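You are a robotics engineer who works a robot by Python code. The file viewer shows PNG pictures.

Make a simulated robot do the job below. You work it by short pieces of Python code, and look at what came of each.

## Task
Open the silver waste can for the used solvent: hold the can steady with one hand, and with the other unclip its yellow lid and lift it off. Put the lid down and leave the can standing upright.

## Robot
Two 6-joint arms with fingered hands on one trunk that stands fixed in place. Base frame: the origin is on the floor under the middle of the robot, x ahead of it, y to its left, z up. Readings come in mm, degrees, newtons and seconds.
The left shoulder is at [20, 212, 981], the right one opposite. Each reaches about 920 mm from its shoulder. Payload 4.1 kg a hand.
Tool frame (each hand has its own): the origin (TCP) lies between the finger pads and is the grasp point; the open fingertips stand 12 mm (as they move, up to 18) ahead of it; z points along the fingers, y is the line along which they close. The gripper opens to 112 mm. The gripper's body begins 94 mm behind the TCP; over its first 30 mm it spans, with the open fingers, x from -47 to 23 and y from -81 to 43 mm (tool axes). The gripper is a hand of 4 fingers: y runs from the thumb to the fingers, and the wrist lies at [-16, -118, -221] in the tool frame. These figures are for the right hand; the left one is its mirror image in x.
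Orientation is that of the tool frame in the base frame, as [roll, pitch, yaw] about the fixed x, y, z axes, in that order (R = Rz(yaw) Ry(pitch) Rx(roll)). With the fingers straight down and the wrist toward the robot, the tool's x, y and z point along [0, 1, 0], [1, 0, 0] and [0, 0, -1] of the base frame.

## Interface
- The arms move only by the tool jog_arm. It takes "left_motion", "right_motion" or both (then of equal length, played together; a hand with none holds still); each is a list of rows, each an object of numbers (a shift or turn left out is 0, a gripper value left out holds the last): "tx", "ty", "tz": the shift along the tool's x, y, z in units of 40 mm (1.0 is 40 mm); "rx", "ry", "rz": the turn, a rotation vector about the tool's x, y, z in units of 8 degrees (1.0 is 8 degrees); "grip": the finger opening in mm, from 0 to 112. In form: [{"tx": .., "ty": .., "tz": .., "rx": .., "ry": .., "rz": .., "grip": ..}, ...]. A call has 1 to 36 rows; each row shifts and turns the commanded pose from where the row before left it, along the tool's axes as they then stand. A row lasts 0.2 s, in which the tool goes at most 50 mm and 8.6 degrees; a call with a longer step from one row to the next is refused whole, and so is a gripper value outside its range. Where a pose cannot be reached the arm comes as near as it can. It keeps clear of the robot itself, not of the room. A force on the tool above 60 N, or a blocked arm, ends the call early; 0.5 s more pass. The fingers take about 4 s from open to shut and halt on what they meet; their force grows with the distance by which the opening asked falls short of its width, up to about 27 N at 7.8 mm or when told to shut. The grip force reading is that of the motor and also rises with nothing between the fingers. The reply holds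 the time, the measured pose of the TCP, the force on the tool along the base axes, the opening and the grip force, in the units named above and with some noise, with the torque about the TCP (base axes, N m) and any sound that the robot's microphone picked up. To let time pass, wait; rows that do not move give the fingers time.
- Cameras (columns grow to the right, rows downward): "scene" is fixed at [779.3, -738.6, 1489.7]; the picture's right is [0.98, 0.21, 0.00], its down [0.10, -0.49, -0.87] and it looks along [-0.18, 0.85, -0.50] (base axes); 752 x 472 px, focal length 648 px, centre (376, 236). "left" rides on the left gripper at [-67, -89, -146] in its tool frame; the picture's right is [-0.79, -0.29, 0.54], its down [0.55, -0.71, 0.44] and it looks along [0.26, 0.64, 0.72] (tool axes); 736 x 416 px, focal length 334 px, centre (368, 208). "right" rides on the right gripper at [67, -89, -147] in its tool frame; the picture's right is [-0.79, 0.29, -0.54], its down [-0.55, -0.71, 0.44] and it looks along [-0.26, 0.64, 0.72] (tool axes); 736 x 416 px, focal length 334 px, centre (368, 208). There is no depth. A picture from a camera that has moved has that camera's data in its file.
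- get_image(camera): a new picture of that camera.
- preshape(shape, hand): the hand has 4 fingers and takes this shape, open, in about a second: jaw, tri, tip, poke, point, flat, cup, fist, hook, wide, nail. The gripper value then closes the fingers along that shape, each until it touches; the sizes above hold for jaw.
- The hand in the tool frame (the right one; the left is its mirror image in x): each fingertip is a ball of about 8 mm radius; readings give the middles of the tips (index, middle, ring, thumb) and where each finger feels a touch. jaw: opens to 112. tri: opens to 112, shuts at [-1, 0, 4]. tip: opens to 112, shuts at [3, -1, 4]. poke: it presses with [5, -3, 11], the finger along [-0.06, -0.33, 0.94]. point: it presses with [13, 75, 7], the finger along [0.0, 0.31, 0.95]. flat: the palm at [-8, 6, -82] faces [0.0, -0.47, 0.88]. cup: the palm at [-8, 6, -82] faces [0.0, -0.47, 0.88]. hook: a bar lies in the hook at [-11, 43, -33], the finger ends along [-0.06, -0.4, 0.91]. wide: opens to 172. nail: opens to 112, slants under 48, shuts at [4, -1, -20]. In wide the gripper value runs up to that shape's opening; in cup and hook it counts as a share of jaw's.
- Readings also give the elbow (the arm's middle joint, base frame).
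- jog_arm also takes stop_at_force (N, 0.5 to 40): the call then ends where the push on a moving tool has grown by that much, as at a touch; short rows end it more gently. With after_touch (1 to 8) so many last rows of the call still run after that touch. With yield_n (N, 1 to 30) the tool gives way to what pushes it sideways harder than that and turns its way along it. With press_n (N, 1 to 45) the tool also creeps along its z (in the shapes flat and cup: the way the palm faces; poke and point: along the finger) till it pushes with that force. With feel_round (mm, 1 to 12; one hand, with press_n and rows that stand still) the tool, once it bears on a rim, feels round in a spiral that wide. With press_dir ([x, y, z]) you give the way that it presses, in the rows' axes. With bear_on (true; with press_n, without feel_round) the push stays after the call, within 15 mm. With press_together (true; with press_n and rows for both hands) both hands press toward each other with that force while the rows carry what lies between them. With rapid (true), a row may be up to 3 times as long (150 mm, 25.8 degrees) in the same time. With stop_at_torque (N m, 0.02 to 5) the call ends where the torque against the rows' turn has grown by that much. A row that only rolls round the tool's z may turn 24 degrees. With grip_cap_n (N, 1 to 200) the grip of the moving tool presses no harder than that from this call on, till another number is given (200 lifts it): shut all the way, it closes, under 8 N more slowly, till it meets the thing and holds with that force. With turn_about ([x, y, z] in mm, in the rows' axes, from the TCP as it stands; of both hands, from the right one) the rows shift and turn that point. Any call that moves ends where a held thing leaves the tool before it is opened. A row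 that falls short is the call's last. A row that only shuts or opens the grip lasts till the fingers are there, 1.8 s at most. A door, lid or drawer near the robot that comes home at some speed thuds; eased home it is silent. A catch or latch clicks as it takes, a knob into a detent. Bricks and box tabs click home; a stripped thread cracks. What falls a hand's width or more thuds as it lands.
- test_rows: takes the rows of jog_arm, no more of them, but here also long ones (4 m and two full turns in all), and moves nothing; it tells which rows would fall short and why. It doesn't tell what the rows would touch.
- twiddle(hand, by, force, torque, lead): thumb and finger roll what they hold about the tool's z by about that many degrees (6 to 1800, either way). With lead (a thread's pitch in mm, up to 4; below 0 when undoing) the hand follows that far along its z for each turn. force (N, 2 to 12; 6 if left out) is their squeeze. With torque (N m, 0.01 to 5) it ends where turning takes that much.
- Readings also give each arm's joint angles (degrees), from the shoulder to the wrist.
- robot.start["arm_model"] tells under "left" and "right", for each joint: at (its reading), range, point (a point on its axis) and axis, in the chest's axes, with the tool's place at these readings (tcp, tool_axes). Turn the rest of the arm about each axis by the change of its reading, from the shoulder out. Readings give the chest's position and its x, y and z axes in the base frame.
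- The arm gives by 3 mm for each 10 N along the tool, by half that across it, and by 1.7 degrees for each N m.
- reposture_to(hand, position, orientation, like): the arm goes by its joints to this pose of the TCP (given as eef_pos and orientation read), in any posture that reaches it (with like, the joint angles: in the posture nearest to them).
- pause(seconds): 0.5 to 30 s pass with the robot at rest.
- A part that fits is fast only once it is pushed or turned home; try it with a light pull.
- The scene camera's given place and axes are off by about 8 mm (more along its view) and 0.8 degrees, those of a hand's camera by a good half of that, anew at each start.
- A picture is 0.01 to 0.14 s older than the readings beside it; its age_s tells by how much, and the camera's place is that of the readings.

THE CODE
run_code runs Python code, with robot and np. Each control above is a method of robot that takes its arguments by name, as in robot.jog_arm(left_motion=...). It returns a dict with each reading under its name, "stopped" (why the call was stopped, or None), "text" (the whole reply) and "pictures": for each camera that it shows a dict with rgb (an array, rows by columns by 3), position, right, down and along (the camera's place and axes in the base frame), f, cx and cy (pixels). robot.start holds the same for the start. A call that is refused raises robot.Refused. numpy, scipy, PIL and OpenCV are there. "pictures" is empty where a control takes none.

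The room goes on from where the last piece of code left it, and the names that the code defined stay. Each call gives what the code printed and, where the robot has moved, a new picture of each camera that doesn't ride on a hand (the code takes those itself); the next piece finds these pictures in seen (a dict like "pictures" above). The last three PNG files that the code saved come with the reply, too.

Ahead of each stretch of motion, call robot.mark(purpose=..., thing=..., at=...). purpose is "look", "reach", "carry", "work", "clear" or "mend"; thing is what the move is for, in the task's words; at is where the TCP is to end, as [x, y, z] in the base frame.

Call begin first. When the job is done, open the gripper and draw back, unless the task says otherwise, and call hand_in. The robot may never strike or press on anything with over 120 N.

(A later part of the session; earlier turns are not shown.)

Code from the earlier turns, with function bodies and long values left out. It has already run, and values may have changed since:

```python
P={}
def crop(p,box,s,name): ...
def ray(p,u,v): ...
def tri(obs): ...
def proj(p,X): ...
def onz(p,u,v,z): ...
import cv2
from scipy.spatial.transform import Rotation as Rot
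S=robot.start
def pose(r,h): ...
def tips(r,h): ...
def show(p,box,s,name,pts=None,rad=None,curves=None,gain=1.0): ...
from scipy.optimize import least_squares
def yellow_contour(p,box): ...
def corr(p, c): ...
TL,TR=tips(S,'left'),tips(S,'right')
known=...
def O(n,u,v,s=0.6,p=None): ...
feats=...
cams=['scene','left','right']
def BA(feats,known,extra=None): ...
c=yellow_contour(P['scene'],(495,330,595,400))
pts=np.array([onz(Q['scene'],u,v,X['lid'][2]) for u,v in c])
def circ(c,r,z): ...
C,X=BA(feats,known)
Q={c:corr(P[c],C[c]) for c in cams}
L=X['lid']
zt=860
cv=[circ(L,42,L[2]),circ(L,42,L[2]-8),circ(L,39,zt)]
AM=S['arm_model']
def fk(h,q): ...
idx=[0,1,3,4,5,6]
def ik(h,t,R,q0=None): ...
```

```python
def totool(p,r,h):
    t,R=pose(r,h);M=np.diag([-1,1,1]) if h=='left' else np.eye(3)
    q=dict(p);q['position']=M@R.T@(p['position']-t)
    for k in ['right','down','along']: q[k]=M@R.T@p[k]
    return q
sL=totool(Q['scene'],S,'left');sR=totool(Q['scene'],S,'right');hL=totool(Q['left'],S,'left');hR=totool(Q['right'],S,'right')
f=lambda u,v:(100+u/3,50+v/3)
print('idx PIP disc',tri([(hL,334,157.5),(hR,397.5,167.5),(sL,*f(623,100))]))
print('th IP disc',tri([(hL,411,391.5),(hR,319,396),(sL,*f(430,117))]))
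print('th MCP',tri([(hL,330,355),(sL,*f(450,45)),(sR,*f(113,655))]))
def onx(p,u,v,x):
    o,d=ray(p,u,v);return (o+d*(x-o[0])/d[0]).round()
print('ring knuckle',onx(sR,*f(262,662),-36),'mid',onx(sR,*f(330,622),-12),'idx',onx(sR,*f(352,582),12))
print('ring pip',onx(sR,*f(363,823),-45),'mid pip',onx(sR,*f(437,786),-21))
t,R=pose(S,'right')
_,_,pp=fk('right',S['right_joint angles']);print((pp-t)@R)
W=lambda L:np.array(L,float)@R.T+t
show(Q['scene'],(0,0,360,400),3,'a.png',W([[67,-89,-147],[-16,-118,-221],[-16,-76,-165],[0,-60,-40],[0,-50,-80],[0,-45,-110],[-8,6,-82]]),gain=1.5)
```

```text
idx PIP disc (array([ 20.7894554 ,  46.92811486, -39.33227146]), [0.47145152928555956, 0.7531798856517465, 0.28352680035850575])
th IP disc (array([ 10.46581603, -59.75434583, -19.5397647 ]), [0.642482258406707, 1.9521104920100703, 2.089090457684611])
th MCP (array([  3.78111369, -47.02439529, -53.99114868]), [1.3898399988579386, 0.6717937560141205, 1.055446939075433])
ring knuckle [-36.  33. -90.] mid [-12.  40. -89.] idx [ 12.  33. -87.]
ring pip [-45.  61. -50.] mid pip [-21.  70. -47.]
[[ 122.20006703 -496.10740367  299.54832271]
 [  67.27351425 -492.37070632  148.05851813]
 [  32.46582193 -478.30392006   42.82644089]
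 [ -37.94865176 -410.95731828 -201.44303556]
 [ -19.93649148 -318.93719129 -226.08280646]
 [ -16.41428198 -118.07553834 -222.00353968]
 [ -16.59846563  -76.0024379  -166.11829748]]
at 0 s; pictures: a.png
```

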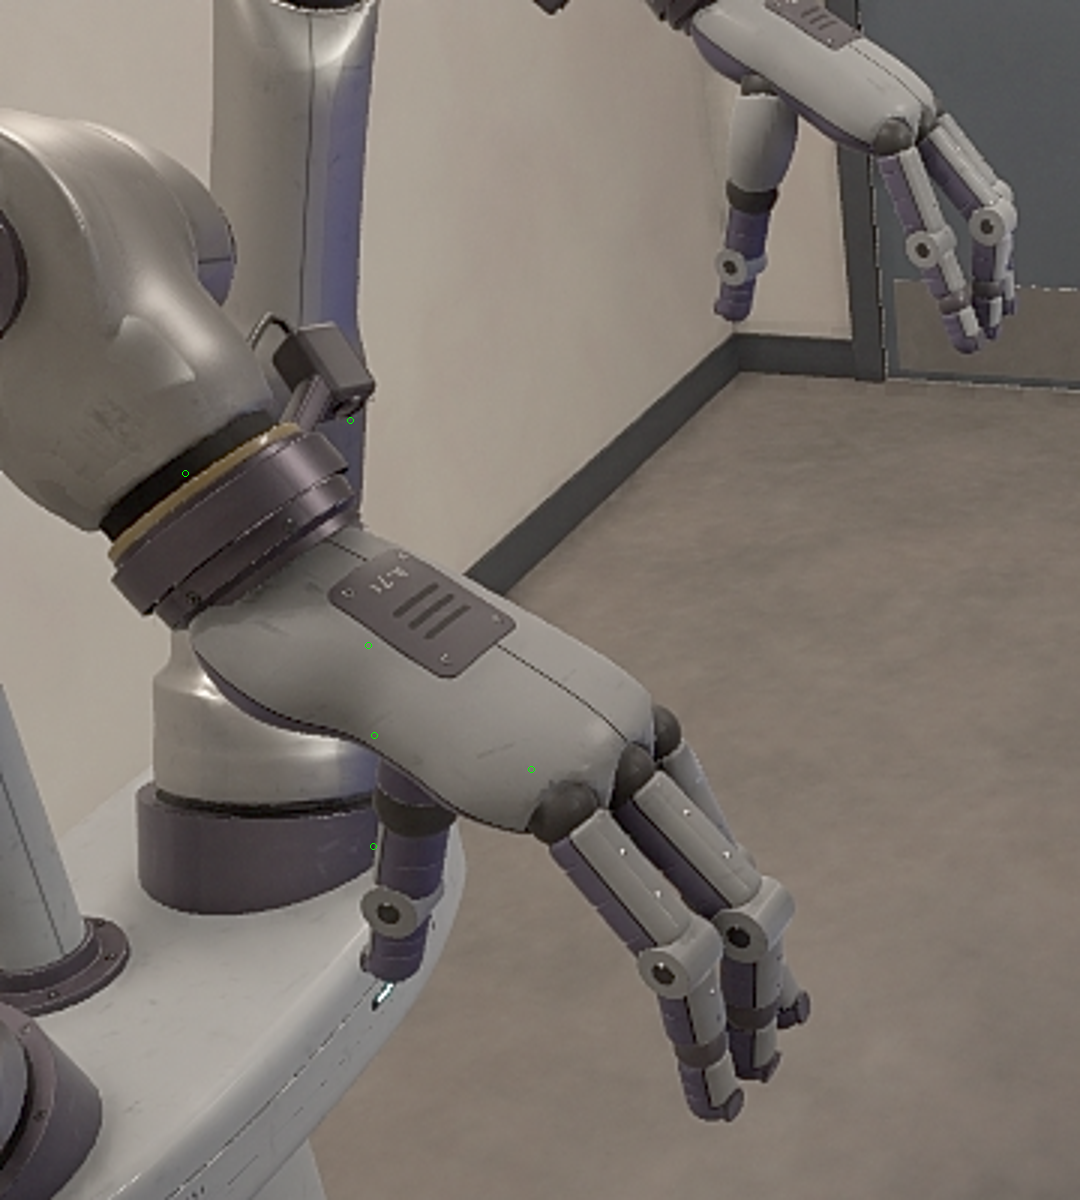

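```python
robot.mark(purpose="reach",thing="yellow lid",at=[840,-55,931])
r=robot.preshape(shape="tip",hand="right")
print(r['text'])
p=corr(robot.get_image(camera='scene')['pictures']['scene'],C['scene'])
show(p,(60,160,300,400),4,'a.png',tips(r,'right'),8,gain=1.5)
p2=corr(robot.get_image(camera='right')['pictures']['right'],C['right'])
show(p2,(200,80,600,416),3,'b.png',tips(r,'right'),8,gain=1.5)
```

```text
clock: 0.9
left_eef_pos: [445.9, 130.2, 1193.6]
left_orientation: [180.0, 0.0, 86.2]
left_ft_force: [0.6, 1.0, 0.3]
left_torque: [-0.01, 0.02, 0.0]
left_finger_gap: 111.6
left_gripper_force: 0.0
left_shape: jaw
left_fingertips: [[-11.8, 63.3, 4.1], [11.4, 64.2, 3.6], [34.3, 63.8, 0.4], [-0.1, -63.9, 2.0]]
left_joint angles: [-40.9, 6.2, 0.0, 94.6, -39.5, 64.2, 43.3]
left_elbow: [75.2, 291.4, 1341.3]
right_eef_pos: [507.3, -310.1, 1130.3]
right_orientation: [179.9, -0.1, 86.4]
right_ft_force: [-0.1, -0.3, 0.7]
right_torque: [0.01, -0.01, 0.01]
right_finger_gap: 112.0
right_gripper_force: 0.0
right_shape: tip
right_fingertips: [[12.7, 62.6, 4.4], [-10.5, -15.3, -33.4], [-27.0, -19.8, -38.0], [-0.2, -63.9, 1.7]]
right_joint angles: [-12.1, 6.1, 0.0, 94.5, -34.4, 49.5, 24.8]
right_elbow: [93.5, -322.2, 1330.6]
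chest position: [0.5, 0.1, 981.4]
chest axes: [[1.0, 0.0, 0.0], [0.0, 1.0, 0.0], [0.0, 0.0, 1.0]]
at 1 s; pictures: scene, a.png, b.png
```

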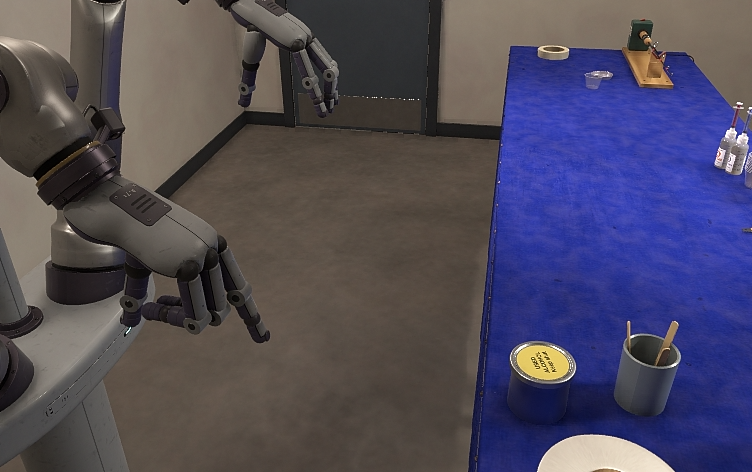

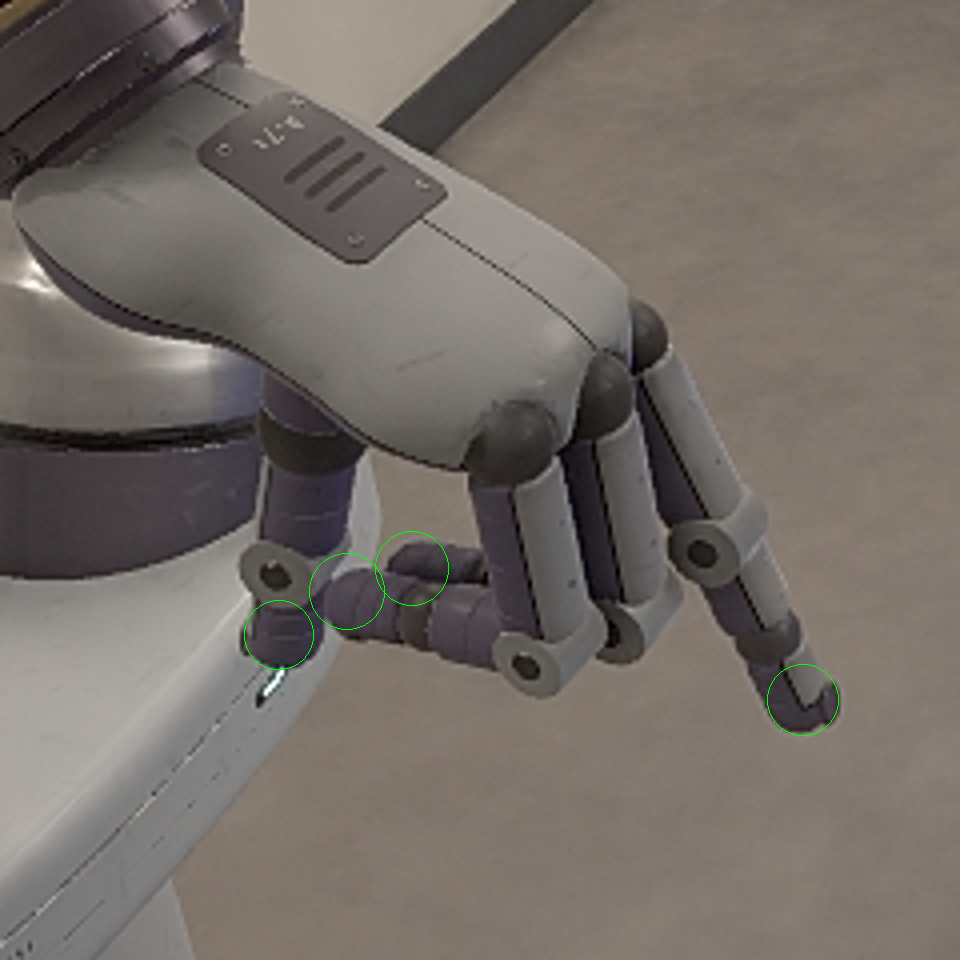

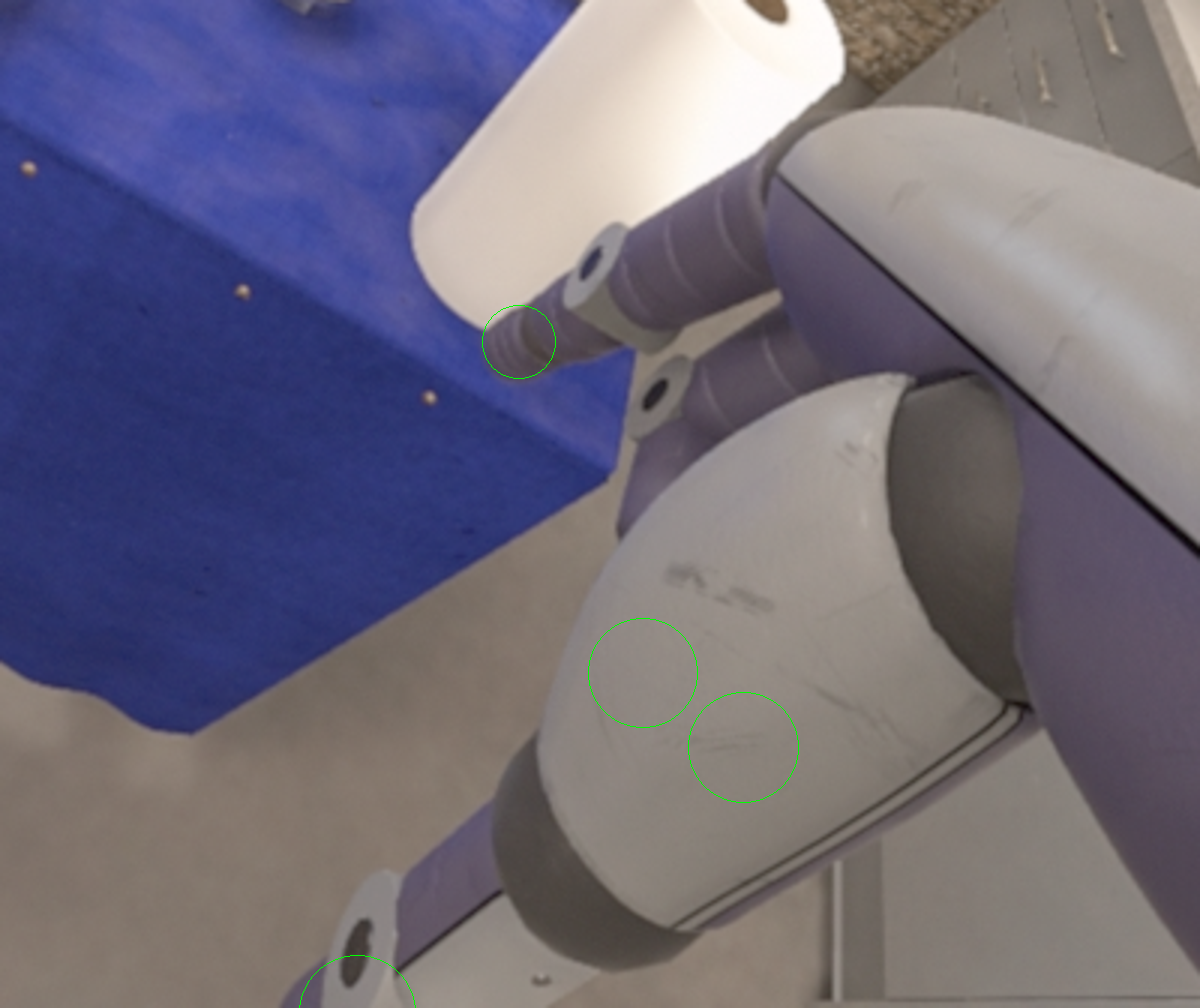

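```python
def Rtool(h,psi,a,roll=0):
    hh=np.array([np.cos(np.radians(psi)),np.sin(np.radians(psi)),0]);up=np.array([0,0,1.]);a=np.radians(a)
    z=np.sin(a)*hh-np.cos(a)*up;x=np.cos(a)*hh+np.sin(a)*up
    if h=='left':x=-x
    R=np.stack([x,np.cross(z,x),z],1)
    return Rot.from_rotvec(hh*np.radians(roll)).as_matrix()@R
def caps(h,t,R,gap,q=None):
    g=gap/2+8;d=(64-g)
    c={'i1':((12,25,-85),(11,47-.3*d,-39),10),'i2':((11,47-.3*d,-39),(11,g,4),8.5),
       't0':((5,-38,-100),(3,-45,-68),18),'t1':((3,-47+.3*d,-54),(0,-60+.7*d,-20),11.5),'t2':((0,-60+.7*d,-20),(0,-g,2),10),
       'p1':((8,18,-92),(0,-55,-135),17),'p2':((-14,26,-95),(-16,-55,-138),18),'p3':((-36,24,-93),(-34,-55,-135),16),
       'fl':((-16,-76,-166),(-16,-80,-171),47),'wr':((-16,-100,-198),(-16,-118,-222),58),'cam':((70,-98,-157),(74,-106,-166),22)}
    if h=='left':
        c.update({'m1':((-11,35,-88),(-11,70-.3*d,-47),10),'m2':((-11,70-.3*d,-47),(-11,g,4),8.5),'r1':((-34,33,-88),(-34,61-.3*d,-48),11),'r2':((-34,61-.3*d,-48),(-34,g,0),8.5)})
    else:
        c.update({'m1':((-11,35,-88),(-11,36,-35),10),'m2':((-11,36,-35),(-10.5,-15,-33),8.5),'r1':((-34,33,-88),(-34,30,-38),11),'r2':((-34,30,-38),(-27,-20,-38),8.5)})
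    M=np.array([-1,1,1]) if h=='left' else np.ones(3)
    o={k:(t+R@(M*np.array(a)),t+R@(M*np.array(b)),r) for k,(a,b,r) in c.items()}
    if q is not None:
        _,_,pp=fk(h,q);o['fa']=(pp[5],pp[4],55)
    return o
ss=np.linspace(0,1,9)[:,None]
def clear(A,B):
    out=[]
    for k,(a,b,r) in A.items():
        pa=a+(b-a)*ss
        for l,(c,d,s) in B.items():
            u=np.clip((pa-c)@(d-c)/((d-c)@(d-c)),0,1)[:,None]
            out.append((round(np.linalg.norm(pa-c-u*(d-c),axis=1).min()-r-s,1),k,l))
    return sorted(out)
def cyl(A,c,rad,z0,z1):
    out=[]
    for k,(a,b,r) in A.items():
        pa=a+(b-a)*np.linspace(0,1,25)[:,None]
        dr=np.maximum(np.linalg.norm(pa[:,:2]-np.array(c[:2]),axis=1)-rad,0);dz=np.maximum(np.maximum(pa[:,2]-z1,z0-pa[:,2]),0)
        out.append((round(np.hypot(dr,dz).min()-r,1),k))
    return sorted(out)
def table(A):
    out=[]
    for k,(a,b,r) in A.items():
        pa=a+(b-a)*ss
        out.append((round(np.hypot(np.maximum(765-pa[:,0],0),np.maximum(pa[:,2]-860,0)).min()-r,1),k))
    return sorted(out)
def wd(h,t,R):
    s=np.array([20.5,212 if h=='left' else -212,981.4]);return np.linalg.norm(t+R@np.array([16 if h=='left' else -16,-118,-222])-s)
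can=np.array([840.2,-54.7])
res=[]
for pL in range(-80,-20,10):
  for aL in [65,72,80,86]:
    RL=Rtool('left',pL,aL);tL=np.r_[can,905]-RL@np.array([3,0,4])*[1,1,0]
    if wd('left',tL,RL)>655: continue
    A=caps('left',tL,RL,78)
    for pR in range(20,80,6):
      for aR in [42,45]:
        RR=Rtool('right',pR,aR,3);tR=np.r_[can,930.5]-RR@np.array([5.5,0,3])
        if wd('right',tR+[0,0,25],RR)>657: continue
        B=caps('right',tR,RR,102)
        cl=clear(A,B)
        res.append((cl[0][0],pL,aL,pR,aR,round(wd('left',tL,RL)),round(wd('right',tR,RR)),cl[:3],[c for c in cl if c[1] in('cam','wr','fl')][0],table(A)[0],cyl(A,can,42,926,934.5)[0]))
for x in sorted(res,reverse=True)[:30]:print(x)
```

```text
(14.6, -60, 86, 32, 42, 623, 650, [(14.6, 't1', 'r2'), (14.9, 't0', 't2'), (14.9, 't2', 'r2')], (40.7, 'cam', 'wr'), (-0.4, 'p3'), (2.2, 'i2'))
(14.3, -40, 86, 50, 42, 613, 646, [(14.3, 't1', 'r2'), (14.7, 't2', 'r2'), (15.9, 't0', 't1')], (36.2, 'cam', 'wr'), (-0.4, 'p3'), (2.2, 'i2'))
(14.0, -50, 86, 38, 42, 613, 646, [(14.0, 't1', 'r2'), (14.5, 't2', 'r2'), (15.9, 'p1', 't2')], (31.8, 'cam', 'wr'), (-0.4, 'p3'), (2.2, 'i2'))
(13.7, -30, 86, 56, 42, 625, 650, [(13.7, 't1', 'r2'), (14.3, 't2', 'r2'), (14.8, 'p1', 't2')], (27.6, 'cam', 'wr'), (-0.4, 'p3'), (2.2, 'i2'))
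(13.6, -50, 86, 44, 42, 613, 644, [(13.6, 't0', 't2'), (14.4, 't0', 't1'), (15.1, 't1', 'r2')], (45.4, 'cam', 'wr'), (-0.4, 'p3'), (2.2, 'i2'))
(13.3, -40, 86, 44, 42, 613, 644, [(13.3, 'i1', 't2'), (13.4, 't1', 'r2'), (14.0, 'p1', 't2')], (23.6, 'cam', 'wr'), (-0.4, 'p3'), (2.2, 'i2'))
(12.4, -50, 86, 44, 45, 613, 636, [(12.4, 't2', 'r2'), (12.5, 't1', 'r2'), (13.1, 't0', 't2')], (43.5, 'cam', 'wr'), (-0.4, 'p3'), (2.2, 'i2'))
(12.3, -40, 86, 56, 42, 613, 650, [(12.3, 't0', 't2'), (13.9, 't0', 't1'), (14.2, 't1', 't2')], (50.2, 'cam', 'wr'), (-0.4, 'p3'), (2.2, 'i2'))
(12.0, -30, 86, 62, 45, 625, 650, [(12.0, 't1', 'r2'), (12.2, 't2', 'r2'), (13.9, 't0', 't1')], (38.4, 'cam', 'wr'), (-0.4, 'p3'), (2.2, 'i2'))
(12.0, -60, 86, 32, 45, 623, 641, [(12.0, 't1', 'r2'), (12.2, 't2', 'r2'), (13.9, 't0', 't1')], (38.4, 'cam', 'wr'), (-0.4, 'p3'), (2.2, 'i2'))
(11.9, -40, 86, 56, 45, 613, 643, [(11.9, 't0', 't2'), (12.7, 't2', 'r2'), (12.8, 't0', 't1')], (48.7, 'cam', 'wr'), (-0.4, 'p3'), (2.2, 'i2'))
(11.9, -70, 86, 26, 45, 643, 648, [(11.9, 't0', 't2'), (12.7, 't2', 'r2'), (12.8, 't0', 't1')], (48.7, 'cam', 'wr'), (-0.4, 'p3'), (2.2, 'i2'))
(11.7, -40, 86, 50, 45, 613, 638, [(11.7, 't1', 'r2'), (12.0, 't2', 'r2'), (14.7, 't0', 't1')], (33.5, 'cam', 'wr'), (-0.4, 'p3'), (2.2, 'i2'))
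(11.5, -50, 86, 32, 42, 613, 650, [(11.5, 'i1', 't2'), (13.1, 't1', 'r2'), (13.3, 'p1', 't2')], (19.8, 'cam', 'wr'), (-0.4, 'p3'), (2.2, 'i2'))
(11.4, -50, 80, 38, 42, 611, 646, [(11.4, 't0', 't1'), (11.4, 't1', 'r2'), (12.4, 'p1', 't2')], (14.4, 'cam', 'wr'), (3.0, 'r2'), (0.9, 'i2'))
(11.3, -50, 86, 38, 45, 613, 637, [(11.3, 't1', 'r2'), (11.8, 't2', 'r2'), (15.6, 't0', 't1')], (28.6, 'cam', 'wr'), (-0.4, 'p3'), (2.2, 'i2'))
(11.0, -30, 86, 56, 45, 625, 643, [(11.0, 't1', 'r2'), (11.6, 't2', 'r2'), (14.7, 'p1', 't2')], (23.9, 'cam', 'wr'), (-0.4, 'p3'), (2.2, 'i2'))
(11.0, -60, 86, 38, 42, 623, 646, [(11.0, 't0', 't2'), (12.8, 't1', 't2'), (13.5, 't0', 't1')], (55.1, 'cam', 'wr'), (-0.4, 'p3'), (2.2, 'i2'))
(11.0, -60, 86, 26, 45, 623, 648, [(11.0, 't1', 'r2'), (11.6, 't2', 'r2'), (14.7, 'p1', 't2')], (23.9, 'cam', 'wr'), (-0.4, 'p3'), (2.2, 'i2'))
(10.7, -40, 86, 44, 45, 613, 636, [(10.7, 't1', 'r2'), (11.4, 't2', 'r2'), (13.1, 'i1', 't2')], (19.4, 'cam', 'wr'), (-0.4, 'p3'), (2.2, 'i2'))
(10.7, -60, 86, 38, 45, 623, 637, [(10.7, 't0', 't2'), (12.4, 't0', 't1'), (12.4, 't1', 't2')], (53.9, 'cam', 'wr'), (-0.4, 'p3'), (2.2, 'i2'))
(10.4, -50, 86, 32, 45, 613, 641, [(10.4, 't1', 'r2'), (11.2, 't2', 'r2'), (11.3, 'i1', 't2')], (15.1, 'cam', 'wr'), (-0.4, 'p3'), (2.2, 'i2'))
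(10.3, -40, 80, 50, 42, 612, 646, [(10.3, 't0', 't1'), (11.5, 't0', 't2'), (11.9, 't1', 'r2')], (19.0, 'cam', 'wr'), (3.0, 'r2'), (0.9, 'i2'))
(9.9, -30, 80, 56, 42, 624, 650, [(9.9, 'cam', 'wr'), (10.9, 't1', 'r2'), (11.3, 'p1', 't2')], (9.9, 'cam', 'wr'), (3.0, 'r2'), (0.9, 'i2'))
(9.7, -30, 86, 50, 42, 625, 646, [(9.7, 'i1', 't2'), (12.7, 'p1', 't2'), (12.8, 't1', 'r2')], (16.3, 'cam', 'wr'), (-0.4, 'p3'), (2.2, 'i2'))
(9.7, -50, 86, 50, 42, 613, 646, [(9.7, 't0', 't2'), (11.3, 't1', 't2'), (13.2, 't0', 't1')], (60.0, 'cam', 'wr'), (-0.4, 'p3'), (2.2, 'i2'))
(9.5, -30, 86, 50, 45, 625, 638, [(9.5, 'i1', 't2'), (10.1, 't1', 'r2'), (11.1, 'cam', 'wr')], (11.1, 'cam', 'wr'), (-0.4, 'p3'), (2.2, 'i2'))
(9.5, -50, 86, 50, 45, 613, 638, [(9.5, 't0', 't2'), (11.0, 't1', 't2'), (12.1, 't0', 't1')], (59.2, 'cam', 'wr'), (-0.4, 'p3'), (2.2, 'i2'))
(9.4, -60, 80, 32, 42, 621, 650, [(9.4, 't0', 't1'), (10.3, 't0', 't2'), (12.5, 't1', 'r2')], (23.8, 'cam', 'wr'), (3.0, 'r2'), (0.9, 'i2'))
(9.2, -40, 80, 50, 45, 612, 638, [(9.2, 't0', 't1'), (9.3, 't1', 'r2'), (10.6, 't0', 't2')], (17.2, 'cam', 'wr'), (3.0, 'r2'), (0.9, 'i2'))
at 1 s; pictures: none, as the robot has not moved
```

```python
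from scipy.spatial.transform import Slerp
cur=r
def slerp(R0,R1,s): return Rot.from_rotvec(Rot.from_matrix(R1@R0.T).as_rotvec()*s).as_matrix()@R0
def ease(n):
    u=np.arange(1,n+1)/n;return 0.35*u+0.65*(3*u*u-2*u**3)
def bez(pts,s):
    pts=[np.array(p,float) for p in pts]
    while len(pts)>1: pts=[a+(b-a)*s for a,b in zip(pts,pts[1:])]
    return pts[0]
def path(p0,p1,n,via=()):
    return [(bez([p0[0],*via,p1[0]],s),slerp(p0[1],p1[1],s)) for s in ease(n)]
def rows(p0,pl,grip=None):
    out=[];t,R=p0
    for i,(t2,R2) in enumerate(pl):
        d=R.T@(t2-t)/40;w=np.degrees(Rot.from_matrix(R.T@R2).as_rotvec())/8
        o=dict(zip(['tx','ty','tz','rx','ry','rz'],[round(float(v),5) for v in np.r_[d,w]]))
        if grip is not None:o['grip']=float(grip[i] if hasattr(grip,'__len__') else grip)
        out.append(o);t,R=t2,R2
    return out
def jpath(h,pl,q):
    Qs=[];E=[]
    for t,R in pl:
        q,e=ik(h,t,R,q);Qs.append(q);E.append(e)
    return np.array(Qs),np.array(E)
for pL in [-30,-40,-50,-60]:
    RL=Rtool('left',pL,83,5);tL=np.r_[can,901]-RL@np.array([3,0,4])*[1,1,0]
    pre=(tL-100*RL[:,2]+[0,0,25],RL)
    pl=path(pose(cur,'left'),pre,18)+path(pre,(tL,RL),5)
    Qs,E=jpath('left',pl,cur['left_joint angles']);print('L',pL,Qs[17].round(),Qs[-1].round(),E.max().round(1),np.abs(np.diff(Qs,axis=0)).max(0).round())
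for pR in [38,44,50,56]:
    RR=Rtool('right',pR,43,3);tR=np.r_[can,930.5]-RR@np.array([5.5,0,3])
    pre=(tR-110*RR[:,2],RR)
    pl=path(pose(cur,'right'),pre,18)+path(pre,(tR,RR),5)+[(tR+[0,0,25],RR)]
    Qs,E=jpath('right',pl,cur['right_joint angles']);print('R',pR,Qs[17].round(),Qs[-2].round(),Qs[-1].round(),E.max().round(1),np.abs(np.diff(Qs,axis=0)).max(0).round())
```

```text
L -30 [ -25.   63.    0.   71. -100.   45.  172.] [ -22.  107.    0.    2. -106.   38.  172.] 124.7 [ 6. 39.  0. 62. 27.  8. 30.]
L -40 [ -17.   57.    0.   76. -108.   26.  172.] [ -18.  105.    0.    2. -108.   23.  172.] 122.8 [ 7. 39.  0. 61. 39.  9. 40.]
L -50 [ -10.   57.    0.   71. -114.    7.  172.] [-17. 100.   0.   2.  30.  -7.  33.] 116.3 [11. 38.  0. 58. 93. 20. 89.]
L -60 [ -9.  62.   0.  83. -16. -46.  72.] [-15.  79.   0.  55. -10. -34.  70.] 10.8 [11.  6.  0. 10. 85. 15. 76.]
R 38 [-15.  47.   0.  79. -86.  31. 143.] [-16.  65.   0.  59. -81.  32. 139.] [-17.  64.   0.  56. -75.  34. 132.] 0.0 [ 1.  5.  0.  6.  6.  3. 10.]
R 44 [-13.  47.   0.  77. -81.  25. 133.] [-14.  64.   0.  59. -79.  26. 132.] [-16.  63.   0.  56. -71.  28. 124.] 0.0 [1. 4. 0. 5. 8. 3. 9.]
R 50 [-12.  48.   0.  73. -68.  20. 115.] [-13.  64.   0.  58. -70.  21. 119.] [-15.  63.   0.  54. -61.  25. 109.] 0.0 [ 2.  4.  0.  4. 10.  3. 10.]
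R 56 [-12.  50.   0.  63. -42.  21.  85.] [-13.  65.   0.  52. -50.  20.  95.] [-15.  65.   0.  46. -42.  25.  86.] 0.0 [1. 4. 0. 5. 8. 5. 8.]
at 1 s; pictures: none, as the robot has not moved
```

```python
RL=Rtool('left',-48,84,5);tL=np.r_[can,901]-RL@np.array([3,0,4])*[1,1,0]
RR=Rtool('right',44,42,3);tR=np.r_[can,930.5]-RR@np.array([5.5,0,3])
preL=(tL-95*RL[:,2]+[0,0,20],RL)
preR=(tR-120*RR[:,2],RR)
qg,e=ik('left',tL,RL,[-15,79,0,55,10,-34,40]);print(qg.round(),e)
qp,e=ik('left',*preL,qg);print(qp.round(),e)
q0=np.array(cur['left_joint angles'])
n=20
# joint-space path, with the small model error blended out
tf,Rf,_=fk('left',q0);t0,R0=pose(cur,'left');print(t0-tf)
plL=[]
for s in ease(n):
    t,R,_=fk('left',q0+(qp-q0)*s);plL.append((t+(1-s)*(t0-tf),slerp(np.eye(3),R0@Rf.T,1-s)@R))
plR=path(pose(cur,'right'),preR,n)
QL,E=jpath('left',plL,q0);QR,E2=jpath('right',plR,cur['right_joint angles'])
for i in range(n):
    A=caps('left',*plL[i],112,QL[i]);B=caps('right',*plR[i],112,QR[i])
    print(plL[i][0].round(),QL[i].round(),plR[i][0].round(),clear(A,B)[0],table(A)[0],cyl(A,can,42,860,935)[0],cyl(B,(866,-375),60,860,1100)[0])
rl=rows(pose(cur,'left'),plL);rr=rows(pose(cur,'right'),plR)
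def mx(rw): return max(np.linalg.norm([o['tx'],o['ty'],o['tz']])*40 for o in rw),max(np.linalg.norm([o['rx'],o['ry'],o['rz']])*8 for o in rw)
print(mx(rl),mx(rr))
print(robot.test_rows(left_motion=rl,right_motion=rr)['text'])
fullL=plL+path(preL,(tL,RL),4)+[(tL,RL)]*6
fullR=plR+[preR]*4+path(preR,(tR,RR),5)+[(tR+[0,0,30],RR)]
print(robot.test_rows(left_motion=rows(pose(cur,'left'),fullL),right_motion=rows(pose(cur,'right'),fullR))['text'])
A=caps('left',tL,RL,112,qg);print(table(A)[:8])
```

```text
[-19.  79.   0.  53.  16. -38.  51.] 1.8808857851449203e-13
[-16.  63.   0.  85.   8. -53.  58.] 1.6598791948098013e-12
[ 0.20253229 -0.04881041 -0.70460345]
[ 455.  117. 1188.] [-40.   7.   0.  95. -38.  61.  44.] [ 513. -306. 1128.] (253.8, 'cam', 'cam') (397.9, 'm2') (394.3, 'i2') (230.3, 'i2')
[ 467.  100. 1180.] [-39.   9.   0.  94. -37.  58.  44.] [ 522. -300. 1124.] (239.9, 'cam', 'cam') (384.2, 'm2') (375.5, 'i2') (222.9, 'i2')
[ 482.   79. 1170.] [-39.  11.   0.  94. -35.  53.  45.] [ 532. -292. 1120.] (223.2, 'cam', 'cam') (366.8, 'r2') (353.0, 'i2') (214.0, 'i2')
[ 499.   55. 1159.] [-37.  14.   0.  93. -33.  48.  45.] [ 545. -284. 1115.] (204.5, 'cam', 'cam') (346.2, 'r2') (328.3, 'i2') (204.0, 'i2')
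[ 518.   30. 1147.] [-36.  17.   0.  93. -31.  42.  46.] [ 559. -274. 1109.] (184.9, 'cam', 'cam') (323.8, 'r2') (300.8, 'm2') (193.2, 'i2')
[ 539.    5. 1133.] [-35.  20.   0.  92. -28.  35.  47.] [ 575. -263. 1103.] (165.4, 'cam', 'cam') (300.1, 'r2') (271.9, 'r2') (182.4, 'i2')
[ 561.  -19. 1120.] [-33.  24.   0.  92. -25.  28.  48.] [ 591. -251. 1096.] (146.9, 'cam', 'cam') (275.7, 'r2') (240.8, 'r2') (171.9, 'i2')
[ 584.  -40. 1106.] [-32.  27.   0.  91. -22.  21.  49.] [ 608. -239. 1089.] (130.6, 'cam', 'cam') (251.0, 'r2') (210.3, 'r2') (162.1, 'i2')
[ 608.  -57. 1092.] [-30.  31.   0.  91. -19.  13.  50.] [ 626. -227. 1082.] (117.7, 'cam', 'cam') (226.5, 'r2') (180.8, 'r2') (153.4, 'i2')
[ 633.  -69. 1077.] [-28.  35.   0.  90. -15.   5.  51.] [ 644. -214. 1074.] (94.3, 't2', 't2') (202.6, 'r2') (152.1, 'r2') (146.2, 'i2')
[ 658.  -75. 1062.] [-27.  38.   0.  89. -13.  -2.  52.] [ 662. -201. 1067.] (68.0, 't2', 't2') (179.8, 'r2') (124.2, 'r2') (140.8, 'i2')
[ 682.  -76. 1046.] [-25.  42.   0.  89.  -9. -10.  53.] [ 680. -189. 1059.] (48.7, 't2', 't2') (158.6, 'r2') (97.4, 'r2') (137.2, 'i2')
[ 704.  -71. 1030.] [-24.  46.   0.  88.  -6. -17.  54.] [ 698. -177. 1052.] (38.1, 't2', 't2') (139.2, 'r2') (72.4, 'r2') (135.6, 'i2')
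[ 723.  -62. 1013.] [-22.  49.   0.  87.  -4. -24.  55.] [ 714. -165. 1046.] (36.3, 't2', 't2') (120.9, 'r2') (50.4, 'r2') (135.7, 'i2')
[739. -49. 996.] [-21.  52.   0.  87.  -1. -31.  55.] [ 729. -154. 1039.] (41.2, 't2', 't2') (102.6, 'r2') (32.6, 'r2') (137.3, 'i2')
[752. -35. 980.] [-19.  55.   0.  86.   2. -37.  56.] [ 744. -144. 1034.] (49.7, 't2', 't2') (85.0, 'r2') (24.1, 'r2') (138.8, 'r1')
[761. -19. 964.] [-18.  58.   0.  86.   4. -42.  57.] [ 756. -136. 1028.] (59.6, 't2', 't2') (68.7, 'r2') (31.0, 'm2') (138.4, 'r1')
[768.  -5. 950.] [-17.  60.   0.  86.   6. -47.  57.] [ 767. -128. 1024.] (69.6, 't2', 't2') (54.4, 'r2') (39.9, 'm2') (138.7, 'r1')
[772.   8. 939.] [-17.  62.   0.  85.   7. -51.  58.] [ 775. -122. 1021.] (78.4, 't2', 't2') (42.8, 'r2') (53.2, 'i2') (139.4, 'r1')
[774.  17. 931.] [-16.  63.   0.  85.   8. -53.  58.] [ 781. -118. 1018.] (85.2, 't2', 't2') (34.3, 'r2') (62.1, 'i2') (140.2, 'r1')
(35.131441600936334, 6.752821046288728) (23.32146149794219, 3.9489352886062843)
every row is in reach
left fingertips at the last pose, as now bent (base frame): [[822.0, 55.0, 948.0], [823.0, 59.0, 926.0], [820.0, 65.0, 903.0], [727.0, -27.0, 926.0]]
right fingertips at the last pose, as now bent (base frame): [[833.0, -157.0, 1019.0], [749.0, -130.0, 1036.0], [735.0, -137.0, 1029.0], [738.0, -72.0, 1020.0]]
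every row is in reach
left fingertips at the last pose, as now bent (base frame): [[886.0, -15.0, 919.0], [887.0, -11.0, 896.0], [884.0, -5.0, 874.0], [791.0, -96.0, 896.0]]
right fingertips at the last pose, as now bent (base frame): [[888.0, -98.0, 960.0], [804.0, -71.0, 977.0], [790.0, -79.0, 970.0], [792.0, -13.0, 960.0]]
[(1.0, 'p3'), (4.4, 'r2'), (6.6, 'r1'), (20.0, 'p2'), (25.2, 't2'), (26.4, 't1'), (26.8, 'm2'), (29.6, 't0')]
at 1 s; pictures: scene
```

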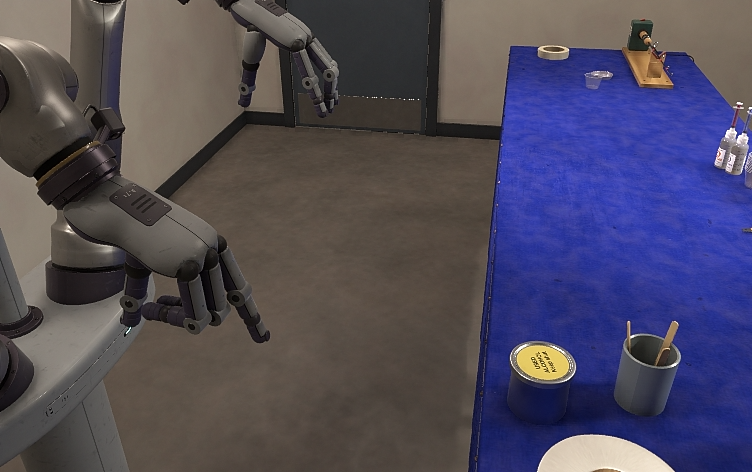

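```python
def wristpath(h,p0,q0,p1,q1,n,via=()):
    tf,Rf,_=fk(h,q0);out=[];q=np.array(q0,float)
    for s in ease(n):
        t=bez([p0[0],*via,p1[0]],s);q[4:]=q0[4:]+(q1[4:]-q0[4:])*s
        def res(x):
            qq=q.copy();qq[[0,1,3]]=x;return fk(h,qq)[0]+(1-s)*(p0[0]-tf)-t
        q[[0,1,3]]=least_squares(res,q[[0,1,3]]).x
        out.append((t,slerp(np.eye(3),p0[1]@Rf.T,1-s)@fk(h,q)[1]))
    return out
n=18
plL=wristpath('left',pose(cur,'left'),q0,preL,qp,n,via=[(660,105,1000)])
plR=path(pose(cur,'right'),preR,n)
QL,E=jpath('left',plL,q0);QR,E2=jpath('right',plR,cur['right_joint angles'])
for i in range(n):
    A=caps('left',*plL[i],112,QL[i]);B=caps('right',*plR[i],112,QR[i])
    print(plL[i][0].round(),QL[i].round(),plR[i][0].round(),clear(A,B)[0],table(A)[0],cyl(A,can,42,860,935)[0],cyl(B,can,42,860,935)[0])
rl=rows(pose(cur,'left'),plL);rr=rows(pose(cur,'right'),plR)
print(mx(rl),mx(rr))
print(robot.test_rows(left_motion=rl,right_motion=rr)['text'])
```

```text
[ 457.  129. 1184.] [-39.   7.   0.  95. -38.  61.  44.] [ 514. -305. 1127.] (261.9, 'cam', 'cam') (393.3, 'm2') (394.7, 'i2') (359.8, 'i2')
[ 472.  127. 1170.] [-36.   8.   0.  96. -37.  57.  44.] [ 524. -298. 1123.] (259.4, 'cam', 'cam') (372.9, 'm2') (375.7, 'i2') (348.7, 'i2')
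[ 490.  124. 1154.] [-33.  10.   0.  96. -34.  51.  45.] [ 536. -290. 1118.] (256.8, 'cam', 'cam') (348.0, 'm2') (352.4, 'i2') (334.9, 'i2')
[ 512.  121. 1135.] [-29.  11.   0.  97. -32.  45.  46.] [ 551. -279. 1112.] (254.6, 'cam', 'cam') (318.5, 'r2') (326.0, 'i2') (318.8, 'i2')
[ 535.  116. 1115.] [-26.  14.   0.  98. -29.  38.  47.] [ 568. -268. 1106.] (252.6, 'cam', 'cam') (286.6, 'r2') (297.6, 'i2') (300.8, 'i2')
[ 560.  111. 1093.] [-22.  17.   0.  98. -26.  31.  48.] [ 585. -255. 1098.] (250.8, 'cam', 'cam') (253.4, 'r2') (268.2, 'i2') (281.5, 'i2')
[ 585.  104. 1072.] [-19.  20.   0.  99. -23.  22.  49.] [ 604. -242. 1091.] (248.8, 'cam', 'cam') (220.0, 'r2') (238.9, 'i2') (261.3, 'i2')
[ 610.   97. 1051.] [-17.  23.   0. 100. -19.  14.  50.] [ 624. -228. 1082.] (246.2, 'cam', 'cam') (187.5, 'r2') (210.4, 'i2') (240.5, 'i2')
[ 635.   89. 1031.] [-15.  27.   0. 100. -15.   5.  50.] [ 644. -214. 1074.] (241.8, 't2', 't2') (156.7, 'r2') (183.6, 'i2') (219.8, 'i2')
[ 658.   81. 1013.] [-14.  31.   0. 100. -13.  -3.  52.] [ 664. -200. 1066.] (214.5, 't2', 't2') (128.6, 'r2') (159.1, 'i2') (199.5, 'i2')
[680.  72. 996.] [-13.  36.   0.  99.  -9. -12.  53.] [ 684. -186. 1058.] (188.0, 't2', 't2') (104.0, 'r2') (137.2, 'i2') (180.0, 'i2')
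[701.  62. 980.] [-13.  40.   0.  99.  -5. -20.  54.] [ 703. -173. 1050.] (163.2, 't2', 't2') (84.0, 'r2') (118.3, 'i2') (161.7, 'i2')
[719.  53. 967.] [-13.  45.   0.  97.  -2. -27.  55.] [ 721. -160. 1043.] (140.8, 't2', 't2') (69.3, 'r2') (102.4, 'i2') (145.0, 'i2')
[735.  44. 956.] [-14.  49.   0.  95.   1. -34.  56.] [ 737. -149. 1036.] (121.7, 't2', 't2') (57.9, 'r2') (89.5, 'i2') (130.3, 'i2')
[748.  35. 947.] [-14.  53.   0.  93.   3. -41.  57.] [ 752. -138. 1030.] (106.6, 't2', 't2') (48.9, 'r2') (79.2, 'i2') (117.8, 'i2')
[759.  28. 940.] [-15.  57.   0.  90.   5. -46.  57.] [ 764. -130. 1025.] (95.8, 't2', 't2') (42.1, 'r2') (71.4, 'i2') (107.7, 'i2')
[768.  22. 934.] [-16.  61.   0.  87.   7. -50.  58.] [ 774. -123. 1021.] (88.9, 't2', 't2') (37.3, 'r2') (65.8, 'i2') (100.1, 'i2')
[774.  17. 931.] [-16.  63.   0.  85.   8. -53.  58.] [ 781. -118. 1018.] (85.2, 't2', 't2') (34.3, 'r2') (62.1, 'i2') (94.9, 'i2')
(33.64537442442868, 7.017229089149078) (25.897760755710134, 4.385131507993803)
every row is in reach
left fingertips at the last pose, as now bent (base frame): [[822.0, 55.0, 949.0], [823.0, 59.0, 926.0], [820.0, 65.0, 904.0], [727.0, -27.0, 926.0]]
right fingertips at the last pose, as now bent (base frame): [[833.0, -157.0, 1019.0], [750.0, -130.0, 1036.0], [736.0, -137.0, 1029.0], [738.0, -72.0, 1019.0]]
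at 1 s; pictures: scene
```

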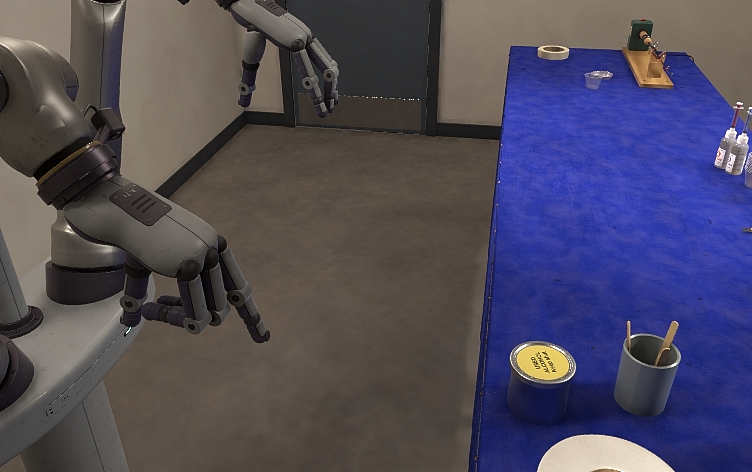

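```python
robot.mark(purpose="reach",thing="silver waste can",at=[float(v) for v in tL.round()])
cur=robot.jog_arm(left_motion=rl,right_motion=rr)
print(cur['text'])
S2=cur
P2={c:robot.get_image(camera=c)['pictures'][c] for c in cams}
Q2={c:corr(P2[c],C[c]) for c in cams}
cv=[circ(L,42,934.5),circ(L,42,926),circ(L,39,860),circ(L,33.5,L[2])]
show(Q2['left'],(0,0,736,416),2,'a.png',np.vstack([tips(cur,'left'),tips(cur,'right')]),8,curves=cv,gain=1.3)
show(Q2['right'],(0,0,736,416),2,'b.png',np.vstack([tips(cur,'left'),tips(cur,'right')]),8,curves=cv,gain=1.3)
show(Q2['scene'],(380,240,620,440),5,'c.png',np.vstack([tips(cur,'left'),tips(cur,'right')]),8,curves=cv,gain=1.5)
```

```text
clock: 5.0
left_eef_pos: [772.8, 18.7, 930.7]
left_orientation: [138.0, 82.2, 90.3]
left_ft_force: [-1.1, 0.9, 0.2]
left_torque: [-0.03, 0.01, 0.01]
left_finger_gap: 111.9
left_gripper_force: 0.0
left_shape: jaw
left_fingertips: [[-11.8, 63.3, 4.1], [11.4, 64.2, 3.6], [34.3, 63.8, 0.4], [-0.1, -63.9, 2.0]]
left_joint angles: [-15.8, 63.0, 0.0, 85.3, 7.8, -53.5, 58.5]
left_elbow: [354.2, 171.7, 1141.7]
right_eef_pos: [780.6, -117.7, 1017.3]
right_orientation: [-176.2, -41.6, 41.5]
right_ft_force: [-0.2, 0.5, 0.0]
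right_torque: [-0.02, 0.01, 0.01]
right_finger_gap: 112.0
right_gripper_force: 0.1
right_shape: tip
right_fingertips: [[12.7, 62.6, 4.4], [-10.6, -15.0, -35.0], [-26.5, -21.4, -45.6], [-0.2, -63.9, 1.7]]
right_joint angles: [-14.1, 46.3, 0.0, 76.0, -75.4, 26.8, 127.2]
right_elbow: [303.4, -225.0, 1223.8]
left joints allow a turn about the tool's z of: [120.0, -40.0]
right joints allow a turn about the tool's z of: [30.0, -10.0]
chest position: [0.5, 0.1, 981.4]
chest axes: [[1.0, 0.0, 0.0], [0.0, 1.0, 0.0], [0.0, 0.0, 1.0]]
at 5 s; pictures: scene, a.png, b.png, c.png
```

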